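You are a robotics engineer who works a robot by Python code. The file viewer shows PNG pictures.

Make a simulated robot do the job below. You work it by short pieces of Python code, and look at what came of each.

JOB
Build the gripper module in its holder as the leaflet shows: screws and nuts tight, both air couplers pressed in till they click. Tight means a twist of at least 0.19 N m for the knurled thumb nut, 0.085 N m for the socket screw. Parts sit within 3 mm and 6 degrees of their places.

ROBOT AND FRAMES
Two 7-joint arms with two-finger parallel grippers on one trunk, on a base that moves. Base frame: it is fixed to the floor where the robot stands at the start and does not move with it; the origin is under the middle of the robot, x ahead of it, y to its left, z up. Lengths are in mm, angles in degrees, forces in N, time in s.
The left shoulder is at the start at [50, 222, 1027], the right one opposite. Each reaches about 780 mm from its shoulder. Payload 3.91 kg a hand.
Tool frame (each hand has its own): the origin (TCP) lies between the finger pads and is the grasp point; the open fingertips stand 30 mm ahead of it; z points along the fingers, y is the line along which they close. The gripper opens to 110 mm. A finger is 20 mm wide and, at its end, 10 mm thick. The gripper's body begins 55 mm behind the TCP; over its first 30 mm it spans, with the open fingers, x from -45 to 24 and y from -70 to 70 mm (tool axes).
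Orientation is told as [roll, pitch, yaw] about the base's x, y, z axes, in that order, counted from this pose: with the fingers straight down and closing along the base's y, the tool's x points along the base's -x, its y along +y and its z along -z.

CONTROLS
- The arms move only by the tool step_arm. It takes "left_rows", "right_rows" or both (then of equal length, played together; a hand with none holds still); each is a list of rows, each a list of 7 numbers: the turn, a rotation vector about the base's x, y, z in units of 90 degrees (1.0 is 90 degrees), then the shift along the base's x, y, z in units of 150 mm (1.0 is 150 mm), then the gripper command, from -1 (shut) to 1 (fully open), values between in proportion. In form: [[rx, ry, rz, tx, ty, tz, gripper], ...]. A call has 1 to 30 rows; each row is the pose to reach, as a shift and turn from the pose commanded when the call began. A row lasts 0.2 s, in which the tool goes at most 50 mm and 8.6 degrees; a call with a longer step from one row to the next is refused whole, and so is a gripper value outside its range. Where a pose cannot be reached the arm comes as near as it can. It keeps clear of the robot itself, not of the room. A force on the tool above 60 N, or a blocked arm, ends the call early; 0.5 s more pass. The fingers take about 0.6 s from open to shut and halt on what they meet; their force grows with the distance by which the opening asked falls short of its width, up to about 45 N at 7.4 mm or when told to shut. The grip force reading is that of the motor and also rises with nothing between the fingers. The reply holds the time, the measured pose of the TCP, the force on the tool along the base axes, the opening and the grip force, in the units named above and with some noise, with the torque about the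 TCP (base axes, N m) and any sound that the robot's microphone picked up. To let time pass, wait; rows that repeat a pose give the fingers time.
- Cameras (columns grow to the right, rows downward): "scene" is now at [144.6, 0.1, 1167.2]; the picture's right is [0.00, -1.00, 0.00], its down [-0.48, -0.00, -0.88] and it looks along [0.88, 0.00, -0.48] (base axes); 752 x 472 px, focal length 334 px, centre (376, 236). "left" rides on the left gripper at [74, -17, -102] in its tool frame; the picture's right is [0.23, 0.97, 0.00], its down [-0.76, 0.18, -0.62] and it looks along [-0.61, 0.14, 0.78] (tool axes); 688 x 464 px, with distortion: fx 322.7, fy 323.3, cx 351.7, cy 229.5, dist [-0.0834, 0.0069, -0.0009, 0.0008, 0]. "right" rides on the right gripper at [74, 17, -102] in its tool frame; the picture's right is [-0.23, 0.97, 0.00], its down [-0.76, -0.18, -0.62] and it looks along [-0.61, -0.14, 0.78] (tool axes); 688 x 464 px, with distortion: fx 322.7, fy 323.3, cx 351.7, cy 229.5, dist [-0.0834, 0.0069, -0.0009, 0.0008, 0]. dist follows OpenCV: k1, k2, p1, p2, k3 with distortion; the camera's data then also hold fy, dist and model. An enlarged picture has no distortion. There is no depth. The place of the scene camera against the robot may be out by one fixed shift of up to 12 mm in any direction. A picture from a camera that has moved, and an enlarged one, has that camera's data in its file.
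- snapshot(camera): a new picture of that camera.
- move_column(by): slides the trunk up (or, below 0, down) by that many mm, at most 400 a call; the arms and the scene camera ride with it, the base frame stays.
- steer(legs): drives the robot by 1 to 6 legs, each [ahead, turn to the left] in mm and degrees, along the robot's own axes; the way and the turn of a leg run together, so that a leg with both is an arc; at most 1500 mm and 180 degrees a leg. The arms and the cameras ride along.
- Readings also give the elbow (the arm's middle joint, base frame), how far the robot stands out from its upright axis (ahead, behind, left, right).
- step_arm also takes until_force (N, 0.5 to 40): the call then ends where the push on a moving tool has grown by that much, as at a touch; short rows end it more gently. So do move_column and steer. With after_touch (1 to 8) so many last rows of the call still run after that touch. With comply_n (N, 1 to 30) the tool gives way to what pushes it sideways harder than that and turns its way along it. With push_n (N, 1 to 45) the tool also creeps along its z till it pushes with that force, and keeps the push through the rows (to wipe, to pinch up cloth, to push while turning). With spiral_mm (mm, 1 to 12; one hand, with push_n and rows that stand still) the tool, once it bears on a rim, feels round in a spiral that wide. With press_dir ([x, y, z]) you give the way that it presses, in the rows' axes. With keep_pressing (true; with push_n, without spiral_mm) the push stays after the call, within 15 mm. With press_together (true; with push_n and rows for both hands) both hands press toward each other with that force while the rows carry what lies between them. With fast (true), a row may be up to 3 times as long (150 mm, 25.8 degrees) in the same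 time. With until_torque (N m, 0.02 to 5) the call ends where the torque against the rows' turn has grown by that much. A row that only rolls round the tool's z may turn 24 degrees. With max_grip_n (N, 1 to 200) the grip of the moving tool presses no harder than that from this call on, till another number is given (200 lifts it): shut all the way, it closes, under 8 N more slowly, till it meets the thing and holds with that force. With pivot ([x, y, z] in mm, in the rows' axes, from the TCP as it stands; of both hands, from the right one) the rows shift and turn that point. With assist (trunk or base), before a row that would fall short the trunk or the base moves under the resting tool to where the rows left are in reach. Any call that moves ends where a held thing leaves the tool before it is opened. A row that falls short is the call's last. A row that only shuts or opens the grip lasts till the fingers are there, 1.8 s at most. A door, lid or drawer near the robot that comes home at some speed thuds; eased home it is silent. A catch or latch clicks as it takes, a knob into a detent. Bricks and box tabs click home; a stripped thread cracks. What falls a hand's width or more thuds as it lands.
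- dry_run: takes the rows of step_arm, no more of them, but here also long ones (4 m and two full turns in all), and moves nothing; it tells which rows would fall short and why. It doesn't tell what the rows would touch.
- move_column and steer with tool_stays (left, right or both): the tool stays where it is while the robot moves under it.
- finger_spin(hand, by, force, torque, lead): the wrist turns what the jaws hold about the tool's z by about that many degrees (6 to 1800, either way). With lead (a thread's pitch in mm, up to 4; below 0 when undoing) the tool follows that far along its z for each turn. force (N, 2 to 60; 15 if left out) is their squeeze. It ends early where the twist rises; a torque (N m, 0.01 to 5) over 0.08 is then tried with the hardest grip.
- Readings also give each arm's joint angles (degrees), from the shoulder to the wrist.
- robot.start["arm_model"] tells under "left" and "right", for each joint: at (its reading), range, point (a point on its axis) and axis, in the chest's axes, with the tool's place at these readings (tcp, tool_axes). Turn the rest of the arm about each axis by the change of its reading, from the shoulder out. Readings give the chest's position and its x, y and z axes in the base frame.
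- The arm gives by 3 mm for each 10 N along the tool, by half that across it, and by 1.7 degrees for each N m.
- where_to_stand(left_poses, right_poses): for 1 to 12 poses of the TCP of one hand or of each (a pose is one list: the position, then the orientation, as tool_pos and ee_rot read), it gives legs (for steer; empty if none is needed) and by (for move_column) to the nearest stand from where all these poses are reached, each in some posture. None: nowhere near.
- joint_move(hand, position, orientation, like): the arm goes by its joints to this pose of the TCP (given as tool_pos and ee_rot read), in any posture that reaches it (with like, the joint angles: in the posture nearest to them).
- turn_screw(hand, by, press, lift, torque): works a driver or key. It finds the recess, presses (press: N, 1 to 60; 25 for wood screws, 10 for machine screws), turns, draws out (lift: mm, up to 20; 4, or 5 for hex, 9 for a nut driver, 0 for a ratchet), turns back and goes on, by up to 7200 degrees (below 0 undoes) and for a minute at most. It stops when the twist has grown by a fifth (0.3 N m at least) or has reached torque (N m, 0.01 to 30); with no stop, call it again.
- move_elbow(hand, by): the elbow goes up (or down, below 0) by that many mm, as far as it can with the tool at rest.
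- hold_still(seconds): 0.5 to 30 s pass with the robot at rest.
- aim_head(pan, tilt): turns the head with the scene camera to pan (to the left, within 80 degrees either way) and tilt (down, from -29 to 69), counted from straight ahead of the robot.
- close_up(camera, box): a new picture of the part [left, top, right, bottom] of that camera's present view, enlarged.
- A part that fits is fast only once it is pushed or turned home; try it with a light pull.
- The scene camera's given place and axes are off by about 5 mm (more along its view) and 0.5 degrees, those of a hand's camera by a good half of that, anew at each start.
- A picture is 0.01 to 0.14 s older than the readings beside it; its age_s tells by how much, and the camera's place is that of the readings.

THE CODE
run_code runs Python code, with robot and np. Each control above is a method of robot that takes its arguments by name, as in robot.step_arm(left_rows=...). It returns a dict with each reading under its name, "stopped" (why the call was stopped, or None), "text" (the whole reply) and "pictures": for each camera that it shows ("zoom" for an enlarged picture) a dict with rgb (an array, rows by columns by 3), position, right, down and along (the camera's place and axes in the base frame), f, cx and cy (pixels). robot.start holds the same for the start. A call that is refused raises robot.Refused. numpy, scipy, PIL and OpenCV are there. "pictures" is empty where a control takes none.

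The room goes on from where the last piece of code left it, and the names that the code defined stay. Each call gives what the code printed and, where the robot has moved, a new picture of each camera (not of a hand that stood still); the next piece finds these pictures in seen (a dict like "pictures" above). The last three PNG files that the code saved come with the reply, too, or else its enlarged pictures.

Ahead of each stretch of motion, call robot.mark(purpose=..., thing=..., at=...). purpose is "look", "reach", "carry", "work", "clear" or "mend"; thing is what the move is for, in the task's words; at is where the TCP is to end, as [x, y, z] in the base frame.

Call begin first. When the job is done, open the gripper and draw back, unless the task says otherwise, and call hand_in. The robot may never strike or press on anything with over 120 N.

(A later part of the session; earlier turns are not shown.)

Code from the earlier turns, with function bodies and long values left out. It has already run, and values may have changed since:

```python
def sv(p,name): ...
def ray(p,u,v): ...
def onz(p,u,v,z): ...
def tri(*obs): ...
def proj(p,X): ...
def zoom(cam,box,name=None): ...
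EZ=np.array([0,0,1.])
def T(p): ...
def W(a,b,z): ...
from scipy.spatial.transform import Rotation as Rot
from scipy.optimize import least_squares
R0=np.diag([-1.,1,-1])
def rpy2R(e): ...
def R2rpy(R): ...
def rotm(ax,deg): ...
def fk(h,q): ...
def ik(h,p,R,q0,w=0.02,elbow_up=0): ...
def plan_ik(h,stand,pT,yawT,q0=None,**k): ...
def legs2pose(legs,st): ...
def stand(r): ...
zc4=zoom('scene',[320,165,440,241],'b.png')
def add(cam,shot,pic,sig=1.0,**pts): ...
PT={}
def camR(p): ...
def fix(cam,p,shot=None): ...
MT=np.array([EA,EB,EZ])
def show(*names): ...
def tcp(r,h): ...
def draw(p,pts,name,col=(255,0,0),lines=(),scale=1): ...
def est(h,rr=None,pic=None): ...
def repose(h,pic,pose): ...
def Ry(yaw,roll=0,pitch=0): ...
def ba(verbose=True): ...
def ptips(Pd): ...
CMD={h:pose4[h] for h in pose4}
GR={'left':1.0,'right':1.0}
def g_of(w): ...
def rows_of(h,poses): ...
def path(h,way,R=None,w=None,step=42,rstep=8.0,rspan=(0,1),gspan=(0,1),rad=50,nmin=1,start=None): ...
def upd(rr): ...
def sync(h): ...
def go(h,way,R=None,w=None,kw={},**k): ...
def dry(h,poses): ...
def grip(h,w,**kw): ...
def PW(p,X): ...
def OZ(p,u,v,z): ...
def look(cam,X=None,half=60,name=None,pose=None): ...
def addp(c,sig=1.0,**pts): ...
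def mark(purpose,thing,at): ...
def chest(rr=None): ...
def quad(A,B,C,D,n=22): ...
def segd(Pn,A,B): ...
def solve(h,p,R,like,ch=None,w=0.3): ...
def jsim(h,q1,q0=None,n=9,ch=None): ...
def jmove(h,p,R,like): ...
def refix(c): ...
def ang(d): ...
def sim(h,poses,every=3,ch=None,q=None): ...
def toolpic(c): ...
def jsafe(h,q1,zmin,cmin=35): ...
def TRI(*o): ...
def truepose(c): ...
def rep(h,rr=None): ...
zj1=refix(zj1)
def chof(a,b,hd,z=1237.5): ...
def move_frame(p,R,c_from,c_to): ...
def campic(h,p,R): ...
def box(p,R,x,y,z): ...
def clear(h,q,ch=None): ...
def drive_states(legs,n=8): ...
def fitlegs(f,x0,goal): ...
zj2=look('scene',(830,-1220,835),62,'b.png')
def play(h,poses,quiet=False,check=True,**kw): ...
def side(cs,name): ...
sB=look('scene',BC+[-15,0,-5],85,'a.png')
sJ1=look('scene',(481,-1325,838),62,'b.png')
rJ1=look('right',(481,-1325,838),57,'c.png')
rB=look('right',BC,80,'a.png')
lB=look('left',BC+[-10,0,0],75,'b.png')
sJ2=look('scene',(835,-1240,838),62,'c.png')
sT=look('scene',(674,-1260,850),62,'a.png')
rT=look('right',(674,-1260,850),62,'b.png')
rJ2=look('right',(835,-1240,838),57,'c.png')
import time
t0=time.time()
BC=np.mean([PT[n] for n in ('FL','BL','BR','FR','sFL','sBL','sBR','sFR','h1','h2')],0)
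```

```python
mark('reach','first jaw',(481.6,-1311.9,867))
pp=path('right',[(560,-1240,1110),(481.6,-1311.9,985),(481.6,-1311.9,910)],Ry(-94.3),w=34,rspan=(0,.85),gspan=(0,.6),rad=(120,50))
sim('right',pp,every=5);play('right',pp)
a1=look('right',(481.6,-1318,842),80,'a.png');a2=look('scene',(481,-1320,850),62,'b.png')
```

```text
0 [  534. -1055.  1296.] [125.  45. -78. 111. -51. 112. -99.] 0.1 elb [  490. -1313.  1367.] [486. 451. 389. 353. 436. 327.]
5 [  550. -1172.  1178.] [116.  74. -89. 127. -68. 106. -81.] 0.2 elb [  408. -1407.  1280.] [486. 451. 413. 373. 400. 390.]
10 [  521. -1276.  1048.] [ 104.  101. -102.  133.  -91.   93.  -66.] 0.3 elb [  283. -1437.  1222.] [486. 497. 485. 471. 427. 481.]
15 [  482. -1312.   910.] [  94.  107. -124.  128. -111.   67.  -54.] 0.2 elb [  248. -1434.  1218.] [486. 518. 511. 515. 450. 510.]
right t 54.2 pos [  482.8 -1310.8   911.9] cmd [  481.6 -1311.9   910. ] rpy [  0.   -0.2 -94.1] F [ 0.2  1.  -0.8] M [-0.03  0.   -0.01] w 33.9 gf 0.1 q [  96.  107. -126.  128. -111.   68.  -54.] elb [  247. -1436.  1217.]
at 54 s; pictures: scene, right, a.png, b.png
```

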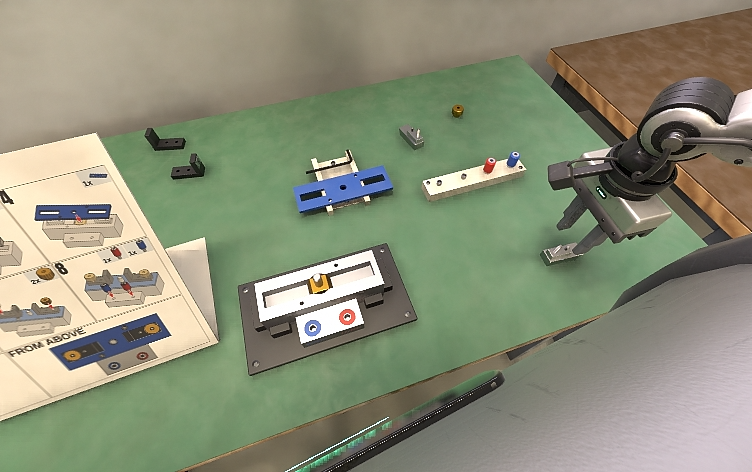

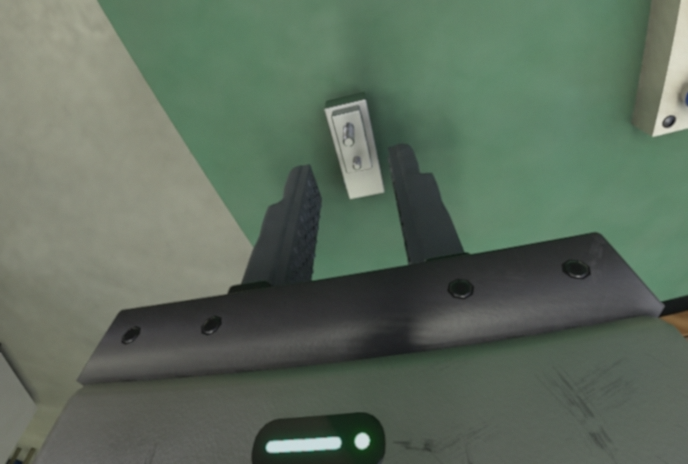

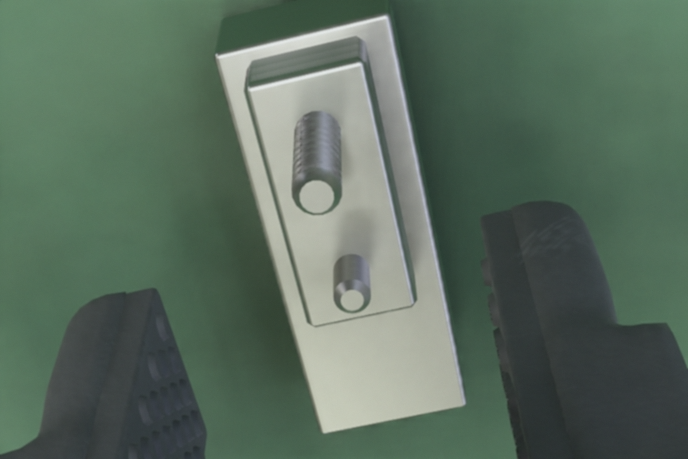

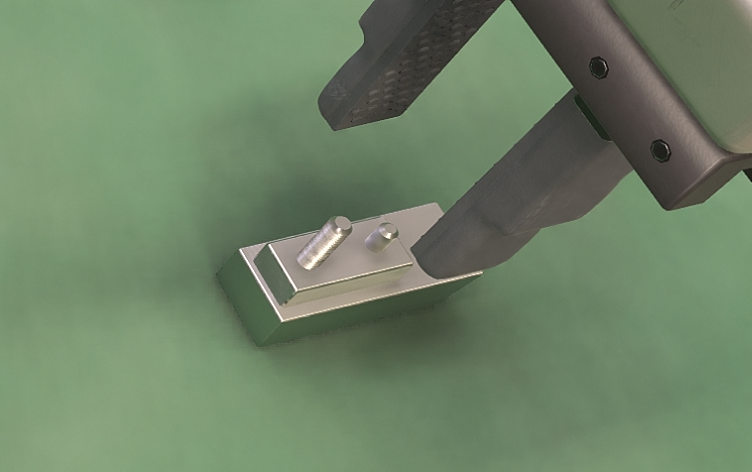

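```python
addp(a1,1.5,J1a=(216,53),J1b=(389,14),J1c=(466,405),J1d=(321,434),J1e=(247,88),J1f=(363,61),J1g=(413,305),J1h=(313,327),J1S=(317,197),J1P=(351.5,300))
ba();a1=refix(a1);p,R=truepose(a1);print(p,R2rpy(R),a1['pose'][0])
def jawframe(j):
    d=PT[j+'a']+PT[j+'b']-PT[j+'c']-PT[j+'d'];d[2]=0;d/=np.linalg.norm(d);o=(PT[j+'a']+PT[j+'b'])/2;o[2]=np.mean([PT[j+k][2] for k in 'abcd']);return o,d
o,d=jawframe('J1');n_=np.cross(EZ,d)
print(o,ang(d),{n:np.array([(PT[n]-o)@d,(PT[n]-o)@n_,PT[n][2]-o[2]]).round(1).tolist() for n in PT if n.startswith('J1')})
tgt=o-20*d+[0,0,31.5];off=CMD['right'][0]-p;print(tgt,off)
go('right',[tgt+off*0.8],Ry(ang(d)-180),w=26)
grip('right',0)
a1=look('right',tgt-[0,0,25],100,'a.png');a2=look('scene',(481,-1320,850),62,'b.png')
```

```text
rms 0.49 []
scene [-0.99  6.39  9.34 -0.04  0.12 -0.3 ]
left [-1.3   0.29  0.51  0.31  0.23  0.11]
right [-0.34  2.38  1.39 -0.02  0.01  0.09]
[  482.309 -1310.656   911.628] [  0.027  -0.203 -94.111] [  482.522 -1310.864   911.685]
[  483.571 -1292.52    835.498] 85.62 {'J1P': [-30.0, 0.1, 17.4], 'J1S': [-9.6, -0.1, 29.4], 'J1a': [0.1, 11.6, 0.1], 'J1b': [-0.1, -11.6, 0.1], 'J1c': [-61.0, -11.5, -0.2], 'J1d': [-60.7, 11.5, 0.1], 'J1e': [-2.1, 7.4, 9.2], 'J1f': [-2.1, -7.6, 9.5], 'J1g': [-36.7, -7.4, 9.4], 'J1h': [-37.2, 7.3, 8.9]}
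[  482.043 -1312.462   866.998] [-0.709 -1.244 -1.628]
right t 55.4 pos [  481.4 -1314.2   866.3] cmd [  481.5 -1313.5   865.7] rpy [  0.   -0.2 -94. ] F [ 0.3  0.3 -0.1] M [-0.03  0.    0.02] w 24.7 gf 0.0 q [  86.  100. -127.  123. -115.   56.  -49.] elb [  280. -1437.  1226.] 
right t 56.0 pos [  482.4 -1313.7   865.4] cmd [  481.5 -1313.5   865.7] rpy [  0.   -0.2 -94. ] F [ 0.3 -0.1 -0.2] M [-0.01  0.   -0.01] w 15.1 gf 44.6 q [  86.  100. -127.  123. -115.   56.  -49.] elb [  285. -1437.  1225.]
at 56 s; pictures: scene, right, a.png, b.png
```

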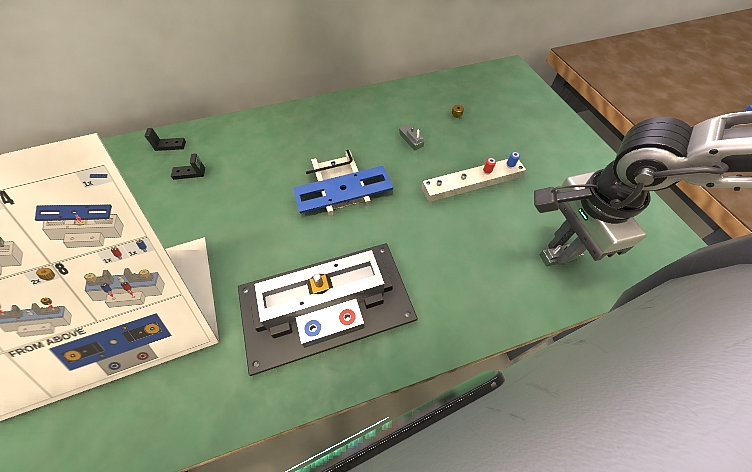

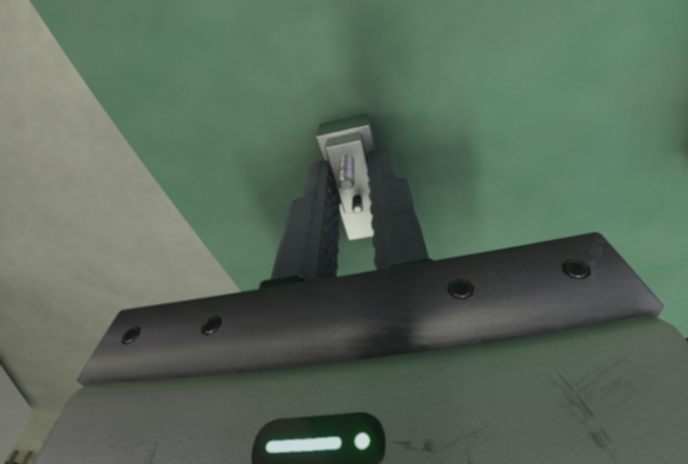

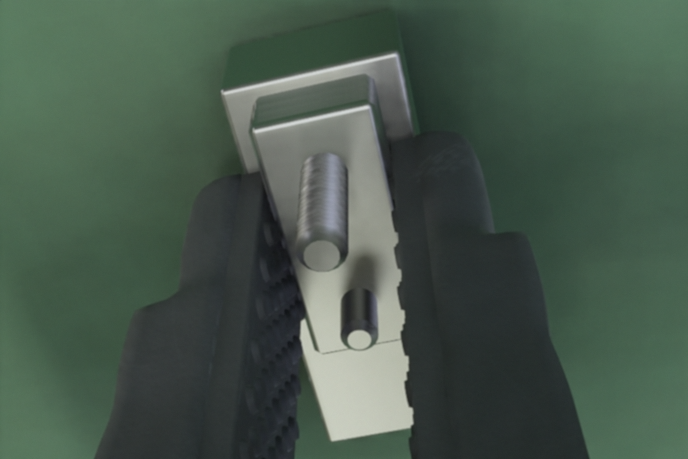

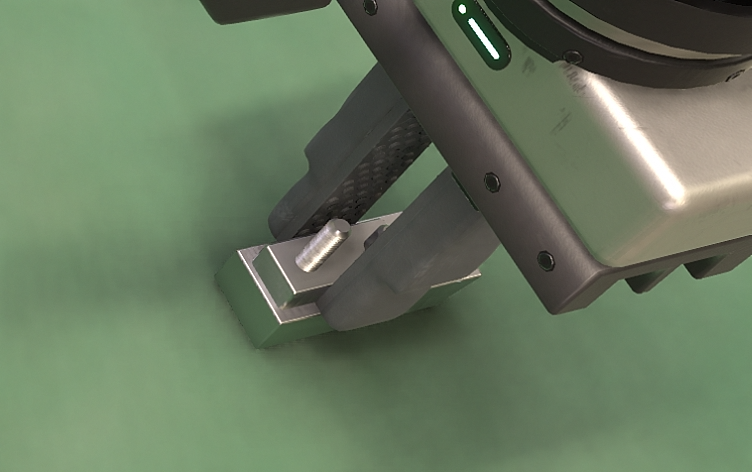

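```python
JM=dict(a=(0,11.55,0),b=(0,-11.55,0),c=(-60.8,-11.55,0),d=(-60.8,11.55,0),e=(-2.1,7.5,9.2),f=(-2.1,-7.5,9.2),g=(-36.9,-7.5,9.2),h=(-36.9,7.5,9.2),S=(-9.65,0,29.3),P=(-30,0,17.4))
def fitpose(model,obs,p0,R0_,sp=3.0,sr=1.0):
    """obs: list of (pic,{name:(u,v)}); pose of model in table coords (tool coords for toolpics)"""
    def f(x):
        R=Rot.from_rotvec(x[3:],degrees=True).as_matrix()@R0_
        return np.r_[np.concatenate([PW(c,p0+x[:3]+R@np.array(model[n],float))-uv for c,o in obs for n,uv in o.items()]),x[:3]/sp,x[3:]/sr]
    s=least_squares(f,np.zeros(6),diff_step=None);x=s.x
    print('  fit rms',np.sqrt((s.fun[:-6]**2).mean()).round(2),'d',x.round(2))
    return p0+x[:3],Rot.from_rotvec(x[3:],degrees=True).as_matrix()@R0_
FLIP=np.diag([1.,-1,-1])
hp,hR=fitpose(JM,[(toolpic(a1),dict(a=(221,90),b=(399,52),d=(331,442),e=(251,129),f=(372,103),h=(319,353),S=(321,255),P=(359,339)))],np.array([20,0,31.]),FLIP)
def tool_for(pw,Rw,hp,hR): R=Rw@hR.T;return np.array(pw,float)-R@hp,R
tp,tR=tool_for(BC+[0,77.1,0],rotm(EZ,90),hp,FLIP);print(tp,R2rpy(tR))
mark('carry','first jaw',tp)
c=CMD['right'][0]
pp=path('right',[c+[0,0,75],(560,-1120,965),tp+[0,0,62],tp+[0,0,24]],tR,rad=(40,90,30))
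play('right',pp)
a1=look('right',BC+[0,25,0],190,'a.png');a2=look('scene',BC+[-10,25,10],75,'b.png');a3=look('left',BC+[0,35,10],57,'c.png')
```

```text
fit rms 0.57 d [ 0.98  0.32  0.42 -0.81 -0.03  0.28]
[ 534.787 -873.836  905.264] [  0.   0. -90.]
right t 59.5 pos [ 533.7 -873.3  929.9] cmd [ 534.8 -873.8  929.3] rpy [  0.1   0.1 -89.9] F [ 0.7 -0.7 -2.7] M [ 0.05 -0.01  0.04] w 15.1 gf 44.1 q [  83.   12. -106.  107. -102.   76.   14.] elb [  579. -1148.  1193.]
at 59 s; pictures: scene, right, a.png, b.png, c.png
```

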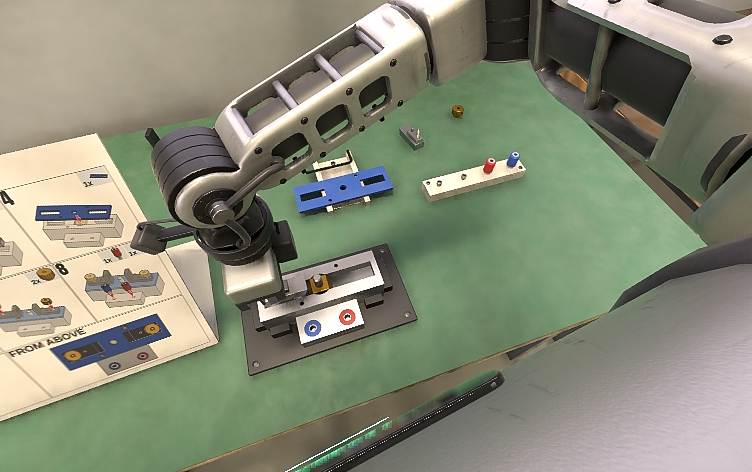

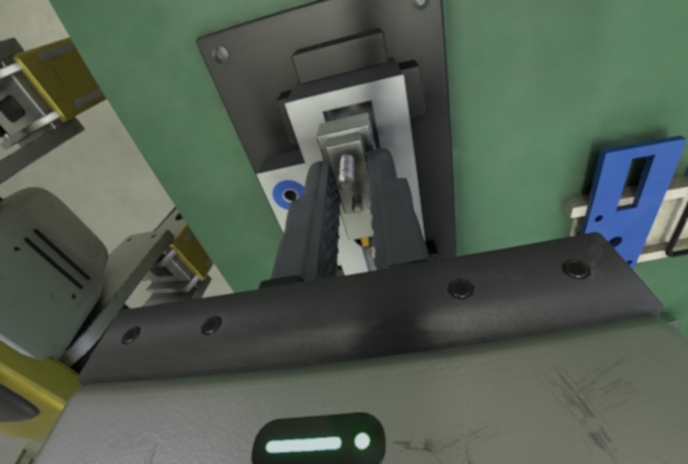

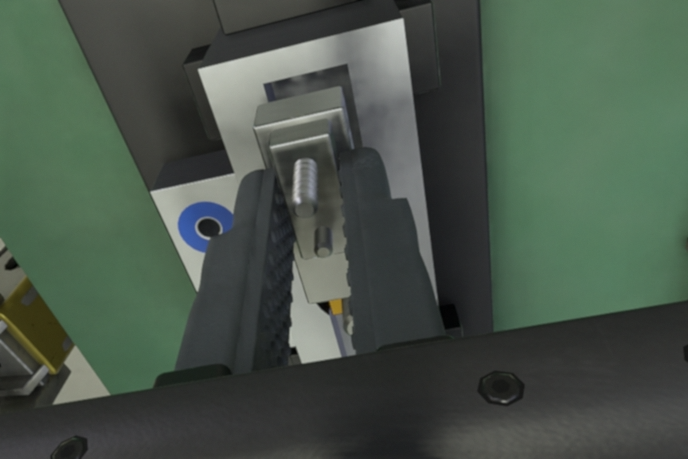

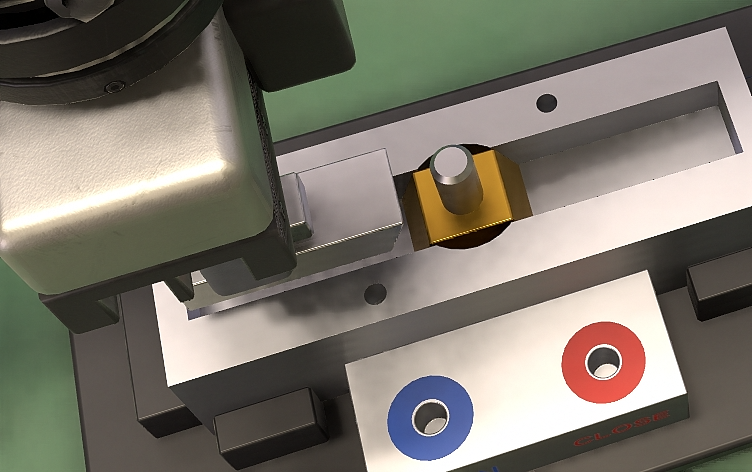

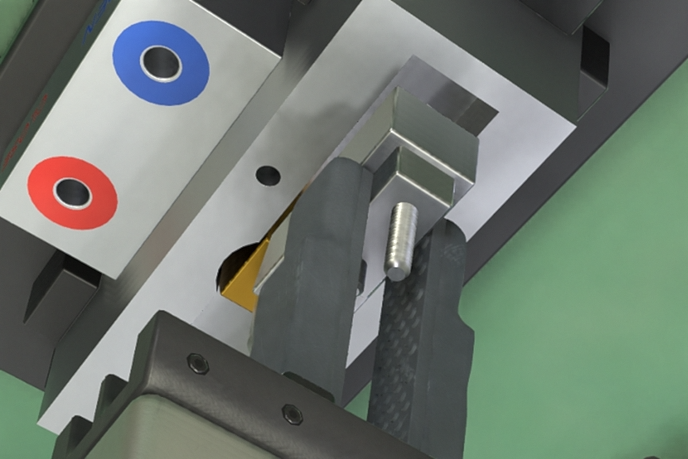

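```python
def pnp(c,**pts):
    b=fix(c['cam'],c['raw']);R=camR(b);k=2 if c['cam']=='scene' else 1
    def mk(x):
        q=dict(c);q['position']=np.array(b['position'])+R@x[:3];q['right'],q['down'],q['along']=(R@Rot.from_rotvec(x[3:],degrees=True).as_matrix()).T;return q
    def f(x): q=mk(x);return np.r_[np.concatenate([PW(q,PT[n])-uv for n,uv in pts.items()])/0.8,x[:3]/(.7*k),x[3:]/(.08*k)]
    s=least_squares(f,np.zeros(6));print('  pnp',c['cam'],'rms',(np.sqrt((s.fun[:-6]**2).mean())*.8).round(2),s.x.round(2));return mk(s.x)
a1=pnp(a1,FL=(198,68),BL=(403,18),sFL=(264,83),sBL=(348,64),pb=(208.5,227.5))
a2=pnp(a2,FL=(168,386),BR=(725,28),sFL=(188,320),sBR=(716,81),sFR=(743,152),h1=(375.5,294),h2=(547,103),pb=(430.5,417),pr=(603.5,362),rod=(450.5,161.5))
a3=pnp(a3,BL=(576,126),FR=(37,423),sFL=(413,55),sBL=(499,112),h1=(268,175.5),pb=(161,63),pr=(72,193))
jp,jR=fitpose(JM,[(a1,dict(a=(254,127),b=(344,107),d=(309,303),e=(270,146),f=(329,134),S=(305,210),P=(323.5,252))),(a2,dict(c=(386,149),d=(402,222))),(a3,dict(a=(391,131),b=(475,184),e=(396,173),f=(451,206),S=(396,274)))],BC+[0,77.1,24],rotm(EZ,90))
cen=jp+jR@[-30,0,-15];e=BC+[0,47.1,0]-cen;print('centre bottom',cen,'err',e,truepose(a1)[0])
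assert np.abs(e[:2]).max()<3
c=CMD['right'][0]+[e[0],e[1],0]
go('right',[c-[0,0,5],c-[0,0,29]],rad=2,step=10,kw=dict(until_force=7))
a1=look('right',BC+[0,50,0],120,'a.png');a2=look('scene',BC+[-10,25,10],75,'b.png');a3=look('left',BC+[0,35,10],57,'c.png')
```

```text
pnp right rms 0.53 [-0.36  0.03  0.16 -0.01  0.01 -0.04]
  pnp scene rms 0.64 [-0.34  0.    0.08  0.09  0.02  0.04]
  pnp left rms 0.38 [-0.25 -0.17  0.04  0.   -0.01 -0.04]
  fit rms 0.71 d [-1.99 -0.08  0.2   0.37 -0.42 -0.21]
centre bottom [ 533.122 -882.835  882.848] err [ 1.985 -0.023 -9.006] [ 532.836 -873.9    929.439]
right t 61.7 pos [ 535.5 -872.9  904.2] cmd [ 535.2 -873.2  904.3] rpy [  0.1   0.2 -89.9] F [-0.1 -0.8 -1.3] M [0.04 0.03 0.01] w 15.1 gf 44.9 q [  80.   11. -107.  104. -105.   74.   13.] elb [  580. -1148.  1178.] {'stopped': "stopped in row 8 (right hand): the force on the tool changed by as much as was asked; the commanded pose now lies on the row's line, as far along as the tool got"}
at 62 s; pictures: scene, right, a.png, b.png, c.png
```

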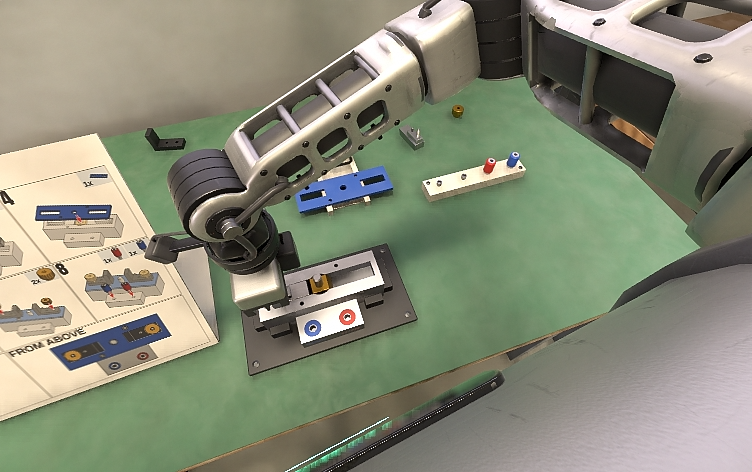

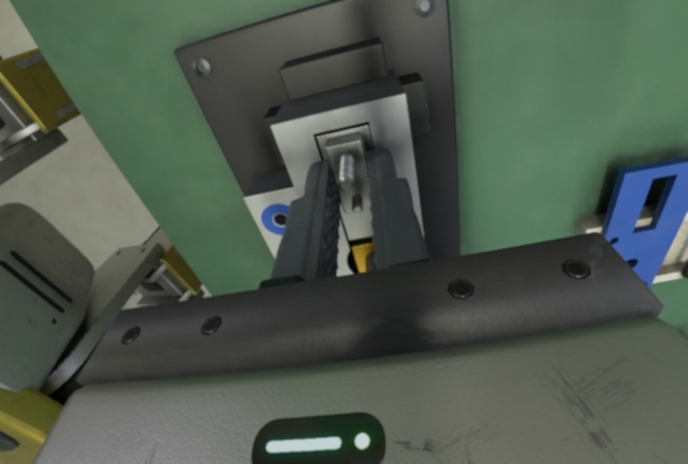

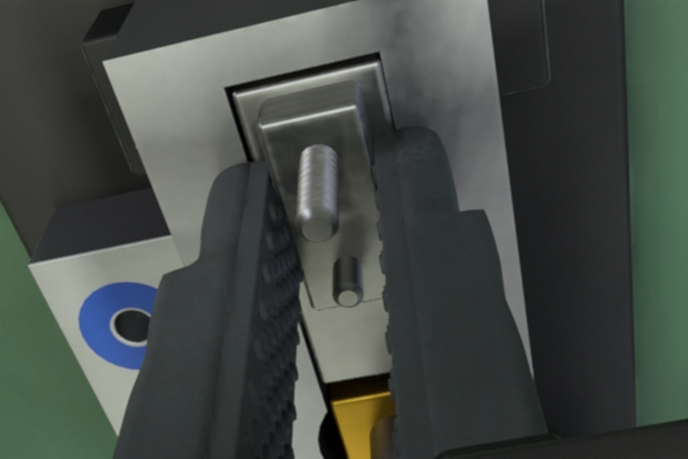

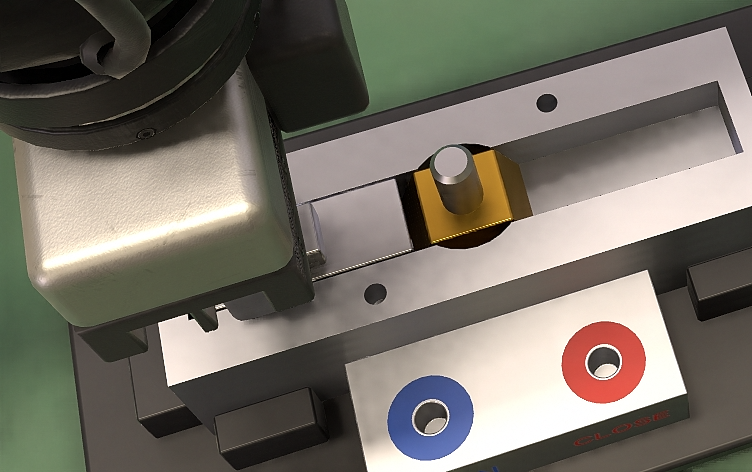

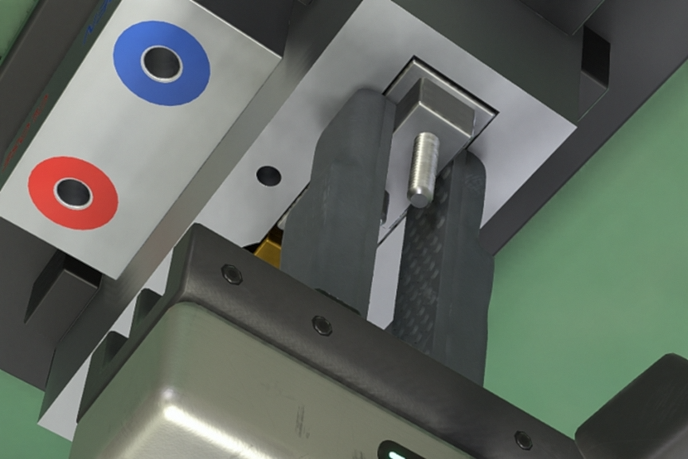

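```python
o,d=jawframe('J2');o[2]=835.3;tgt=o-20*d+[0,0,32];print(tgt,ang(d))
def release_and_go(h,w0,way,R=None,w=None,**k):
    p,R_=CMD[h];g0=GR[h];GR[h]=g_of(w0)
    pp=[(p,R_,g_of(w0))]+path(h,way,R,w,**k);GR[h]=g0
    return play(h,pp)
mark('clear','first jaw',CMD['right'][0]+[0,0,50])
grip('right',26)
mark('reach','second jaw',tgt)
c=CMD['right'][0]
go('right',[c+[0,0,62],tgt+[0,0,95],tgt+[0,0,42]],Ry(ang(d)),w=32,rspan=(.15,.9),rad=(25,45))
a1=look('right',o-27*d+[0,0,8],80,'a.png');a2=look('scene',BC+[-10,0,5],80,'b.png');a3=look('left',BC+[0,25,10],57,'c.png')
```

```text
[  813.27  -1192.445   867.3  ] -167.45
right t 62.2 pos [ 535.6 -872.8  904.2] cmd [ 535.2 -873.2  904.3] rpy [  0.1   0.2 -89.9] F [-0.4  0.8 -0.1] M [ 0.02 -0.05  0.01] w 26.3 gf 0.1 q [  80.   11. -107.  104. -105.   74.   13.] elb [  580. -1148.  1178.] 
right t 65.7 pos [  815.8 -1193.3   911.3] cmd [  813.3 -1192.4   909.3] rpy [  -0.1   -0.3 -167.7] F [ 0.4  0.  -0.9] M [ 0.02  0.06 -0.01] w 32.1 gf 0.0 q [ 80.  36. -99.  49. -86.  74.   8.] elb [  549. -1269.  1183.]
at 66 s; pictures: scene, right, a.png, b.png, c.png
```

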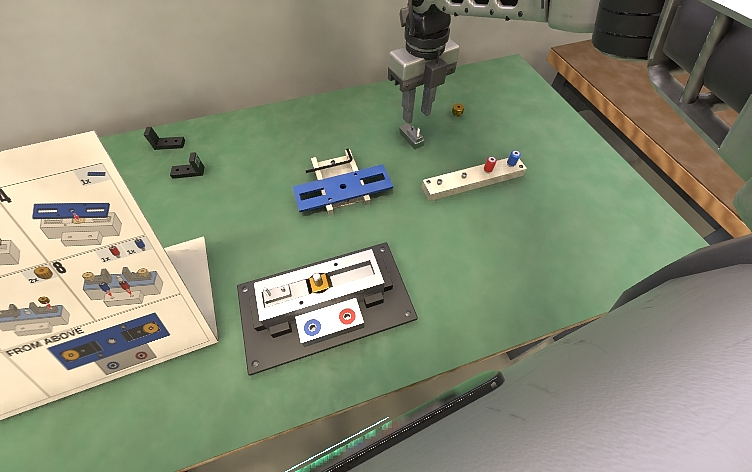

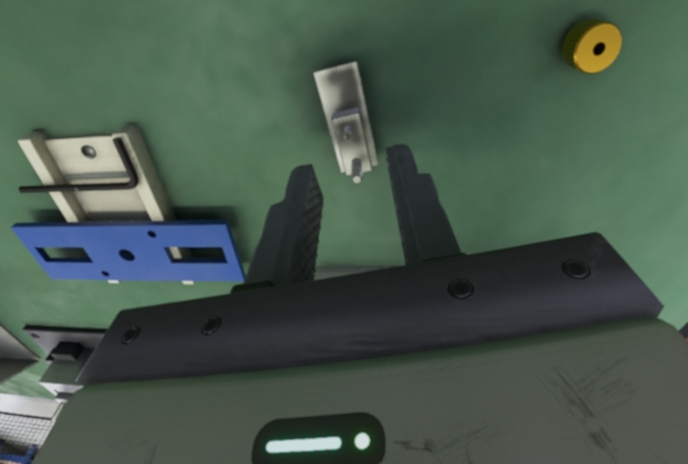

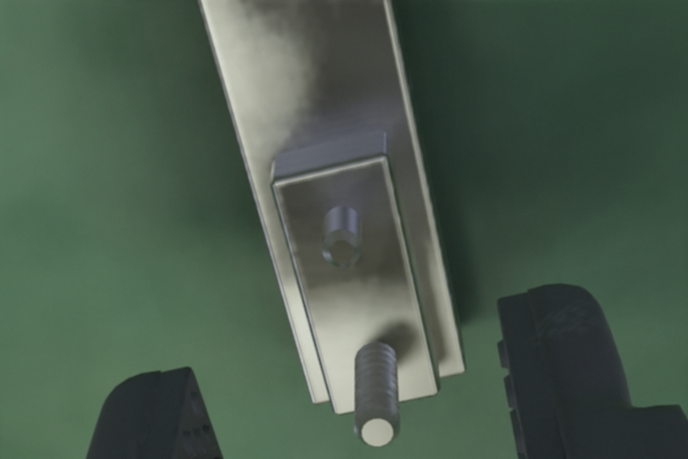

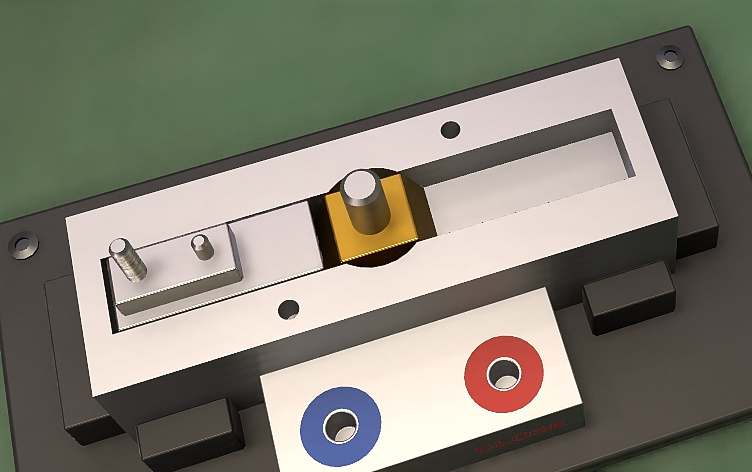

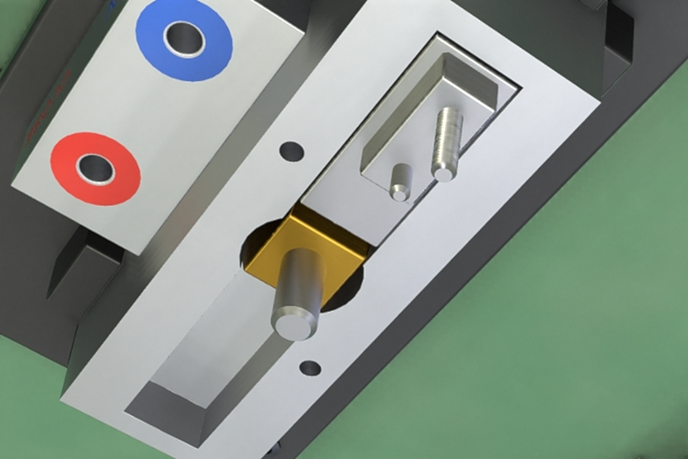

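```python
a2=pnp(a2,FL=(92,396),BL=(65,217),BR=(620,58),FR=(679,215),sFL=(111,334),sBL=(100,259),sBR=(611,109),sFR=(636,175),h1=(288.5,309.5),h2=(450.5,130),pb=(340.5,426),pr=(504,374),rod=(359.5,185))
a3=pnp(a3,BL=(602,102),FR=(60,399),sFL=(437,30),sBL=(523,88),sFR=(124,411),sBR=(198,449),h1=(291.5,151.5),h2=(310.5,368),pb=(184,39),pr=(96,169),rod=(294,326))
print('stud',TRI((a2,118,244),(a3,443,175))[0]-BC,'pin',TRI((a2,199,241),(a3,399,197))[0]-BC)
af=look('right')
hp,hR=fitpose(JM,[(toolpic(a1),dict(a=(465,372),b=(312,404),e=(437,394),f=(335,414),h=(386,156),g=(273,183),S=(377,432),P=(342,252))),(toolpic(af),dict(d=(357,61),c=(313,72)))],np.array([-20,0,75.5]),R0,sp=3,sr=.5)
print(hp,a1['pose'][0])
rC=look('right',PT['c0'],125,'b.png');rN=look('right',PT['n2'],57,'c.png')
Rt=a1['pose'][1];dl=Rt@(hp+hR@[-20,0,0]-[0,0,32]);dy=ang(Rt@hR[:,0])-ang(-Rt[:,0]);print(dl,dy)
assert np.abs(dl[:2]).max()<4 and abs(dl[2]+43)<3
c=CMD['right'][0]+dl;c=0.6*c+0.4*tgt
go('right',[c],rotm(EZ,dy*.7)@CMD['right'][1],w=26)
grip('right',0)
a1=look('right',tgt+[10,0,-25],115,'a.png')
```

```text
pnp scene rms 0.52 [-0.23  0.12  1.44  0.08 -0.03  0.01]
  pnp left rms 0.63 [-0.5  -0.    0.35 -0.   -0.01 -0.03]
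stud [ 0.592 68.258 28.258] pin [ 0.392 48.158 17.058]
  fit rms 1.38 d [-2.3  -0.9   1.36 -0.01  0.73  0.34]
[-22.297  -0.896  76.856] [  815.028 -1193.095   910.927]
[ -2.696   0.279 -44.584] -0.3400000000000034
right t 66.6 pos [  812.6 -1193.7   866.4] cmd [  811.7 -1192.3   865.7] rpy [   0.2   -0.1 -167.7] F [ 0.  -0.1 -1. ] M [0.01 0.   0.03] w 26.0 gf 0.2 q [ 75.  33. -99.  44. -87.  69.   5.] elb [  553. -1255.  1159.] 
right t 67.1 pos [  813.  -1193.6   867.1] cmd [  811.7 -1192.3   865.7] rpy [   0.2   -0.1 -167.7] F [-0.5  0.4 -0.3] M [-0.04 -0.04  0.02] w 15.2 gf 44.6 q [ 75.  33. -99.  44. -87.  69.   6.] elb [  551. -1256.  1159.]
at 67 s; pictures: scene, right, b.png, c.png, a.png
```

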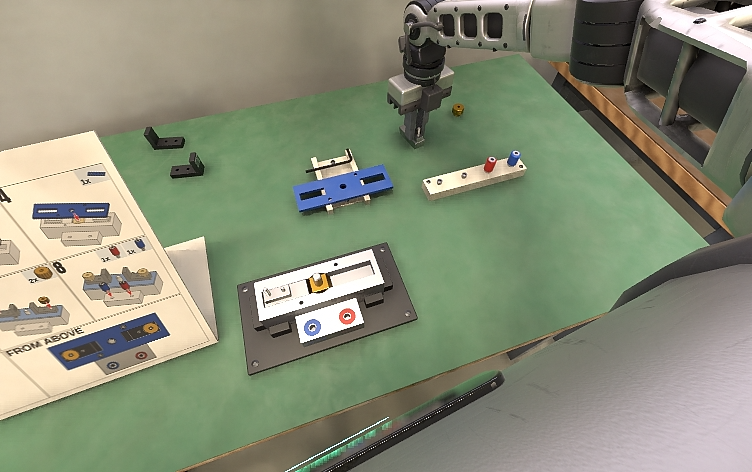

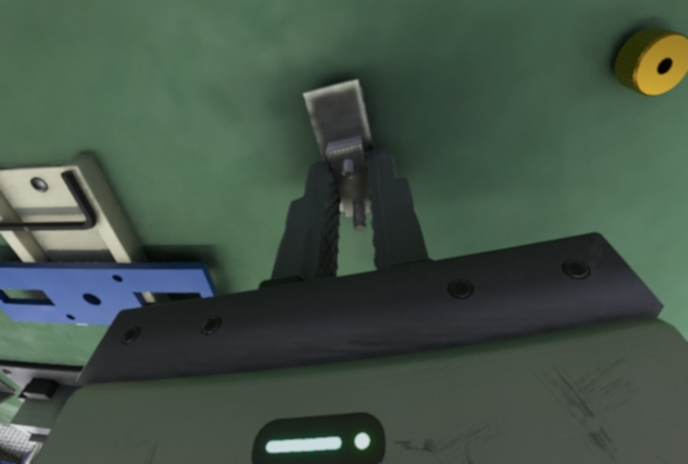

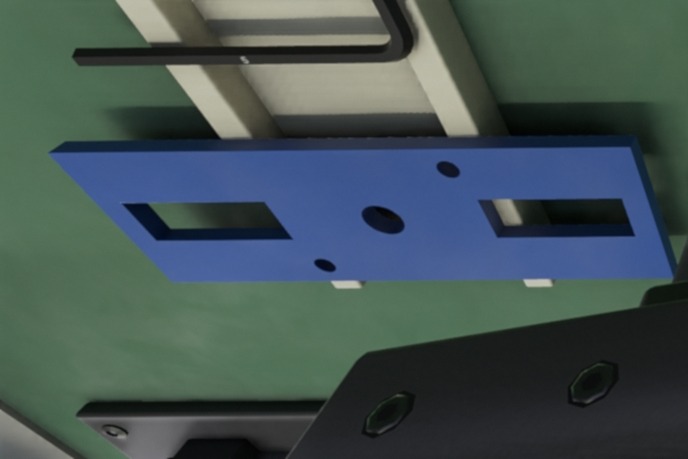

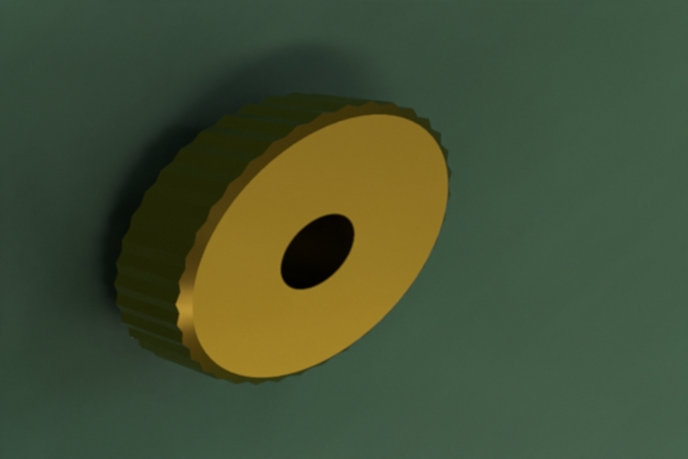

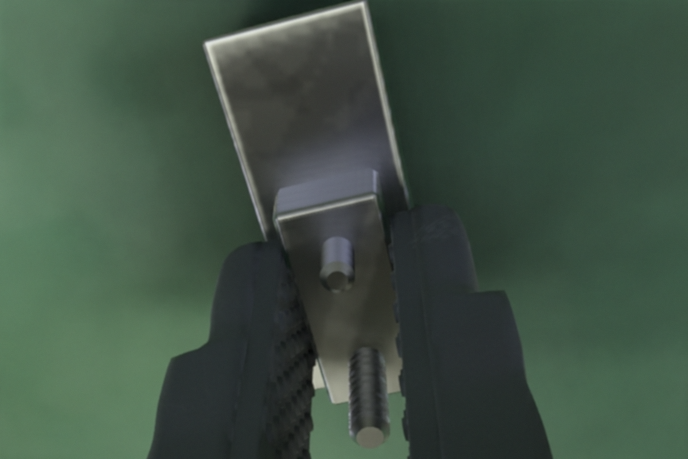

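```python
addp(rC,c0=(383.5,219.5),c1=(325,265.5),c2=(448.5,169.5),cBL=(50,153),cBR=(631,147),cFL=(175,282));addp(rN,n2=(317.5,251.5));ba(False);show('c0','c1','c2','cBL','cBR','cFL','cFR','n2')
hp,hR=fitpose(JM,[(toolpic(a1),dict(c=(203,42),d=(366,-1),h=(377,193),g=(276,216),f=(333,404),S=(370,437),P=(337,281)))],np.array([-20,0,31.]),R0)
tp,tR=tool_for(BC+[0,-77.1,0],rotm(EZ,-90),hp,R0);print(tp,R2rpy(tR))
mark('carry','second jaw',tp)
c=CMD['right'][0]
go('right',[c+[0,0,80],tp+[0,0,62],tp+[0,0,24]],tR,rad=(40,30),rspan=(.1,.85))
a1=look('right',BC+[-15,-10,0],190,'a.png');a2=look('scene',BC+[-10,-25,10],75,'b.png');a3=look('left',BC+[0,-10,10],57,'c.png')
```

```text
rms 0.48 []
c0 [  725.2 -1015.6   839.7]
c1 [ 704.1 -985.5  839.9]
c2 [  746.  -1045.7   839.8]
cBL [ 753.8 -927.7  839.3]
cBR [  753.8 -1103.7   839.6]
cFL [ 695.9 -927.6  839.3]
cFR [  696.1 -1103.4   839.3]
n2 [  863.8 -1317.5   840.4]
  fit rms 1.7 d [-0.74  0.18  1.84  0.11  0.77 -0.18]
[ 534.929 -986.317  906.68 ] [  0.   0. -90.]
right t 70.5 pos [ 536.1 -986.6  930.1] cmd [ 534.9 -986.3  930.7] rpy [  0.   -0.2 -90.2] F [ 0.2 -0.3 -2. ] M [ 0.02  0.01 -0.03] w 15.2 gf 45.3 q [  82.   35. -106.  123. -107.   76.    8.] elb [  556. -1264.  1194.]
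at 71 s; pictures: scene, right, a.png, b.png, c.png
```

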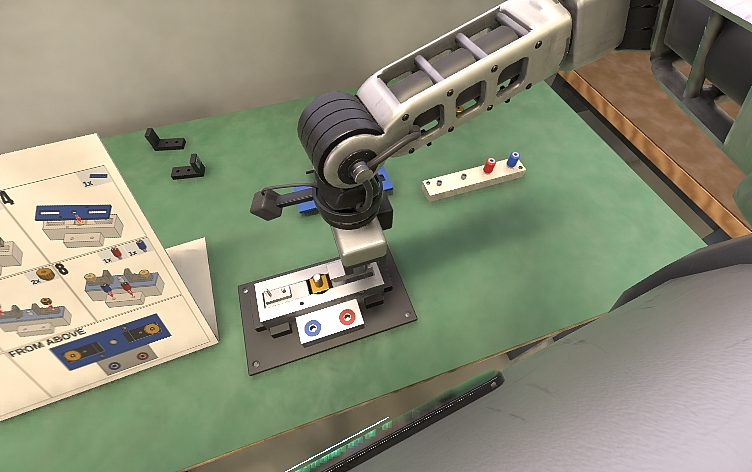

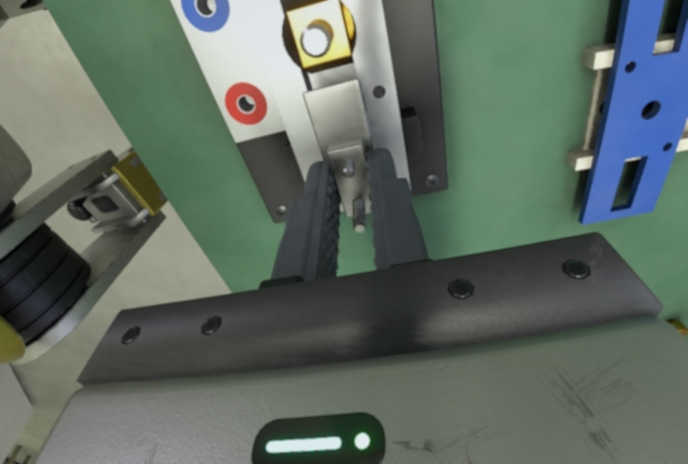

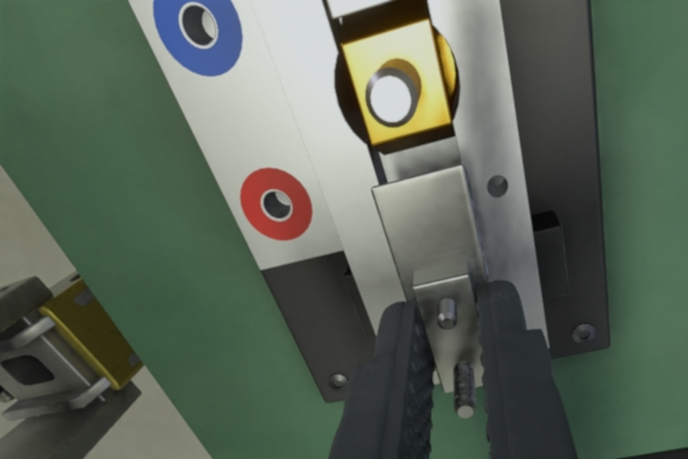

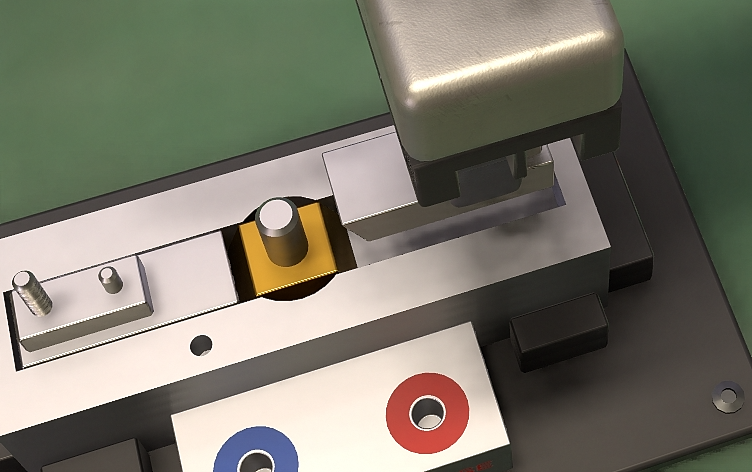

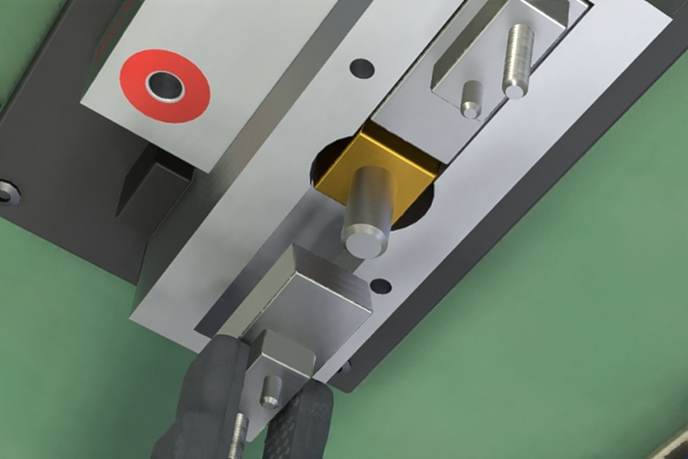

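```python
a1=pnp(a1,pb=(198,24),pr=(276,204),h2=(497.5,186),rod=(391,98))
a2=pnp(a2,FR=(611,246),sFR=(566,205),sFL=(16,372),h1=(201.5,345.5),pr=(427.5,412),rod=(275,215))
a3=pnp(a3,FR=(128,318),sFR=(193,330),BL=(673,18),h1=(362,68.5),h2=(381,286.5),pr=(165,86.5),rod=(363,244))
jp,jR=fitpose(JM,[(a1,dict(c=(372,188),d=(463,165),g=(413,287),h=(469,274),S=(465,412),P=(446,323))),(a2,dict(c=(342,226),d=(322,152))),(a3,dict(c=(295,270),d=(373,310),g=(264,353),h=(311,377),P=(269,401)))],BC+[0,-77.1,24],rotm(EZ,-90))
cen=jp+jR@[-30,0,-15];e=BC+[0,-47.1,0]-cen;print('centre bottom',cen,'err',e,truepose(a1)[0])
assert np.abs(e[:2]).max()<3
c=CMD['right'][0]+[e[0]*.8,e[1]*.8,0]
go('right',[c-[0,0,5],c-[0,0,29]],rad=2,step=10,kw=dict(until_force=7))
a1=look('right',BC+[0,-35,0],120,'a.png');a2=look('scene',BC+[-10,-25,10],75,'b.png');a3=look('left',BC+[0,-10,10],57,'c.png')
```

```text
pnp right rms 0.56 [ 0.27 -0.36 -0.34  0.04  0.04 -0.  ]
  pnp scene rms 0.71 [-0.08 -0.26  1.17  0.02 -0.02  0.11]
  pnp left rms 0.56 [-0.51 -0.05  0.63  0.04  0.01  0.01]
  fit rms 1.23 d [ 1.98 -0.21 -0.3   0.31 -0.32  0.09]
centre bottom [ 537.127 -977.186  882.705] err [-2.02   0.129 -8.863] [ 536.719 -986.575  930.087]
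right t 72.9 pos [ 535.1 -986.6  905. ] cmd [ 534.6 -987.1  905. ] rpy [  0.   -0.1 -90.2] F [-0.2 -0.4  0.5] M [-0.   -0.02  0.02] w 15.2 gf 45.2 q [  79.   34. -108.  121. -111.   74.    8.] elb [  555. -1258.  1181.] {'stopped': "stopped in row 8 (right hand): the force on the tool changed by as much as was asked; the commanded pose now lies on the row's line, as far along as the tool got"}
at 73 s; pictures: scene, right, a.png, b.png, c.png
```

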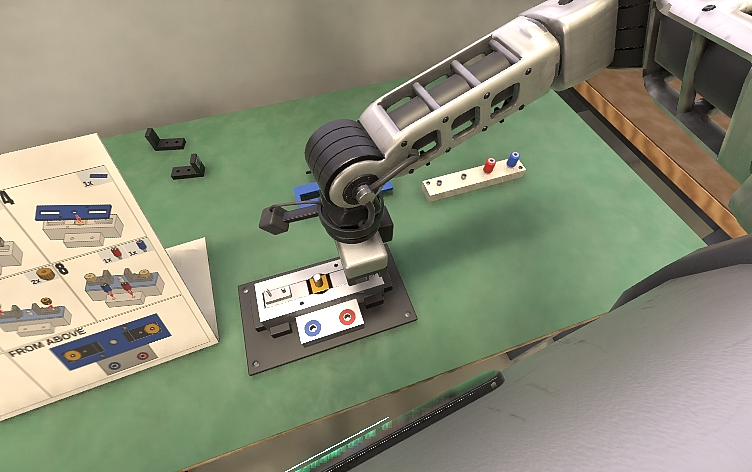

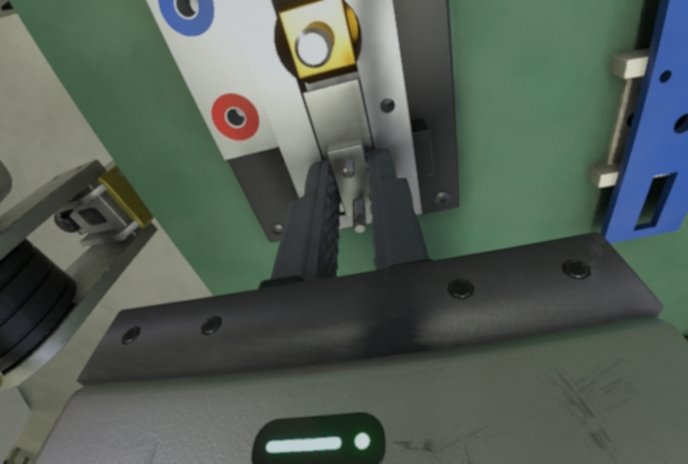

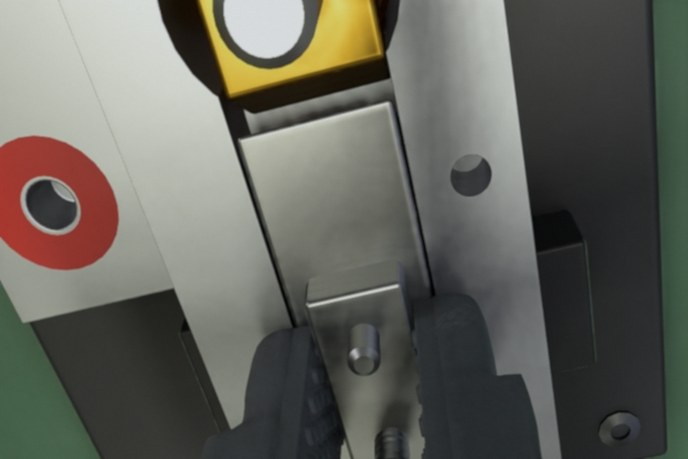

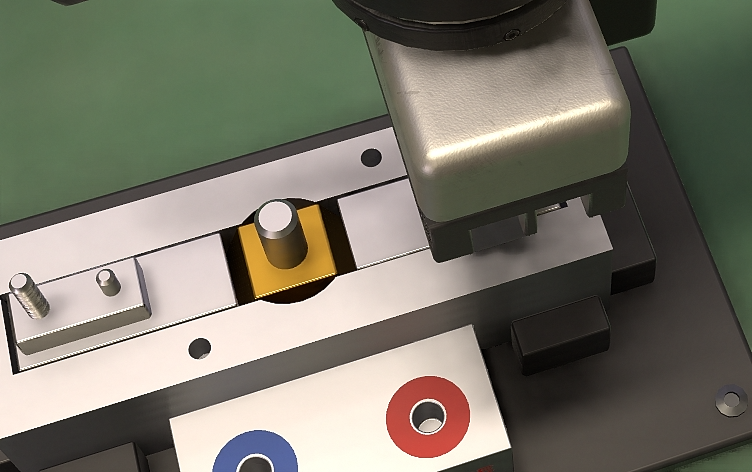

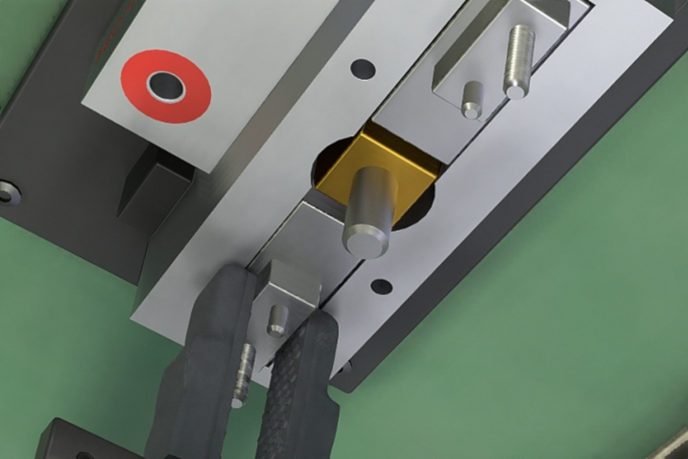

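```python
def zon(c,u,v,X):
    """height at which the pixel's ray passes the upright line through X"""
    o,d=ray(c,u,v);o=MT@o;d=MT@d;t=((np.array(X)[:2]-o[:2])@d[:2])/(d[:2]@d[:2]);x=o+t*d;return round(float(x[2]),1),round(float(np.linalg.norm(x[:2]-np.array(X)[:2])),1)
rC=refix(rC);c4=fix('scene',zc4,4);print(zon(rC,64,141,PT['cBL']),zon(rC,50,153,PT['cBL']),zon(c4,203,417,PT['cFL']),zon(c4,202,405,PT['cFL']))
a2=pnp(a2,FR=(613,249),sFR=(568,208),sFL=(14,375),h1=(199.5,348.5),h2=(371,158),pr=(428,416),rod=(274.5,218))
print('nose',OZ(a2,336,199,873.6)-BC,OZ(a2,356,266,873.6)-BC)
CC=np.mean([PT[n] for n in ('c0','c1','c2','cFL','cBL','cBR','cFR')],0);print(CC)
mark('clear','second jaw',CMD['right'][0]+[0,0,50])
grip('right',26)
tgt=CC+[0,0,25]
mark('reach','cover',tgt)
c=CMD['right'][0]
go('right',[c+[0,0,55],tgt+[0,0,85],tgt+[0,0,35]],Ry(-90),w=76,gspan=(.2,.8),rad=(20,40),step=36)
a1=look('right',CC,200,'a.png');a2=look('scene',BC+[-10,0,5],80,'b.png');a3=look('left',BC+[0,0,10],62,'c.png')
```

```text
(834.0, 0.5) (839.3, 0.0) (833.7, 0.2) (839.5, 0.1)
  pnp scene rms 0.76 [ 0.06 -0.52  0.52  0.03 -0.05  0.05]
nose [ 11.455 -17.062  -0.242] [-10.689 -17.258  -0.242]
[  724.988 -1015.604   839.558]
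right t 73.4 pos [ 535.1 -986.6  905. ] cmd [ 534.6 -987.1  905. ] rpy [  0.   -0.1 -90.2] F [-1.  -0.4  0.4] M [ 0.   -0.01  0.  ] w 26.3 gf 0.1 q [  79.   34. -108.  121. -111.   74.    8.] elb [  555. -1258.  1181.] 
right t 75.9 pos [  725.6 -1014.9   899.5] cmd [  725.  -1015.6   899.6] rpy [ -0.1   0.  -90.2] F [-0.5 -0.5 -1.2] M [-0.   -0.02  0.02] w 76.2 gf 0.1 q [  80.   29. -102.   79.  -95.   72.  -32.] elb [  566. -1236.  1181.]
at 76 s; pictures: scene, right, a.png, b.png, c.png
```

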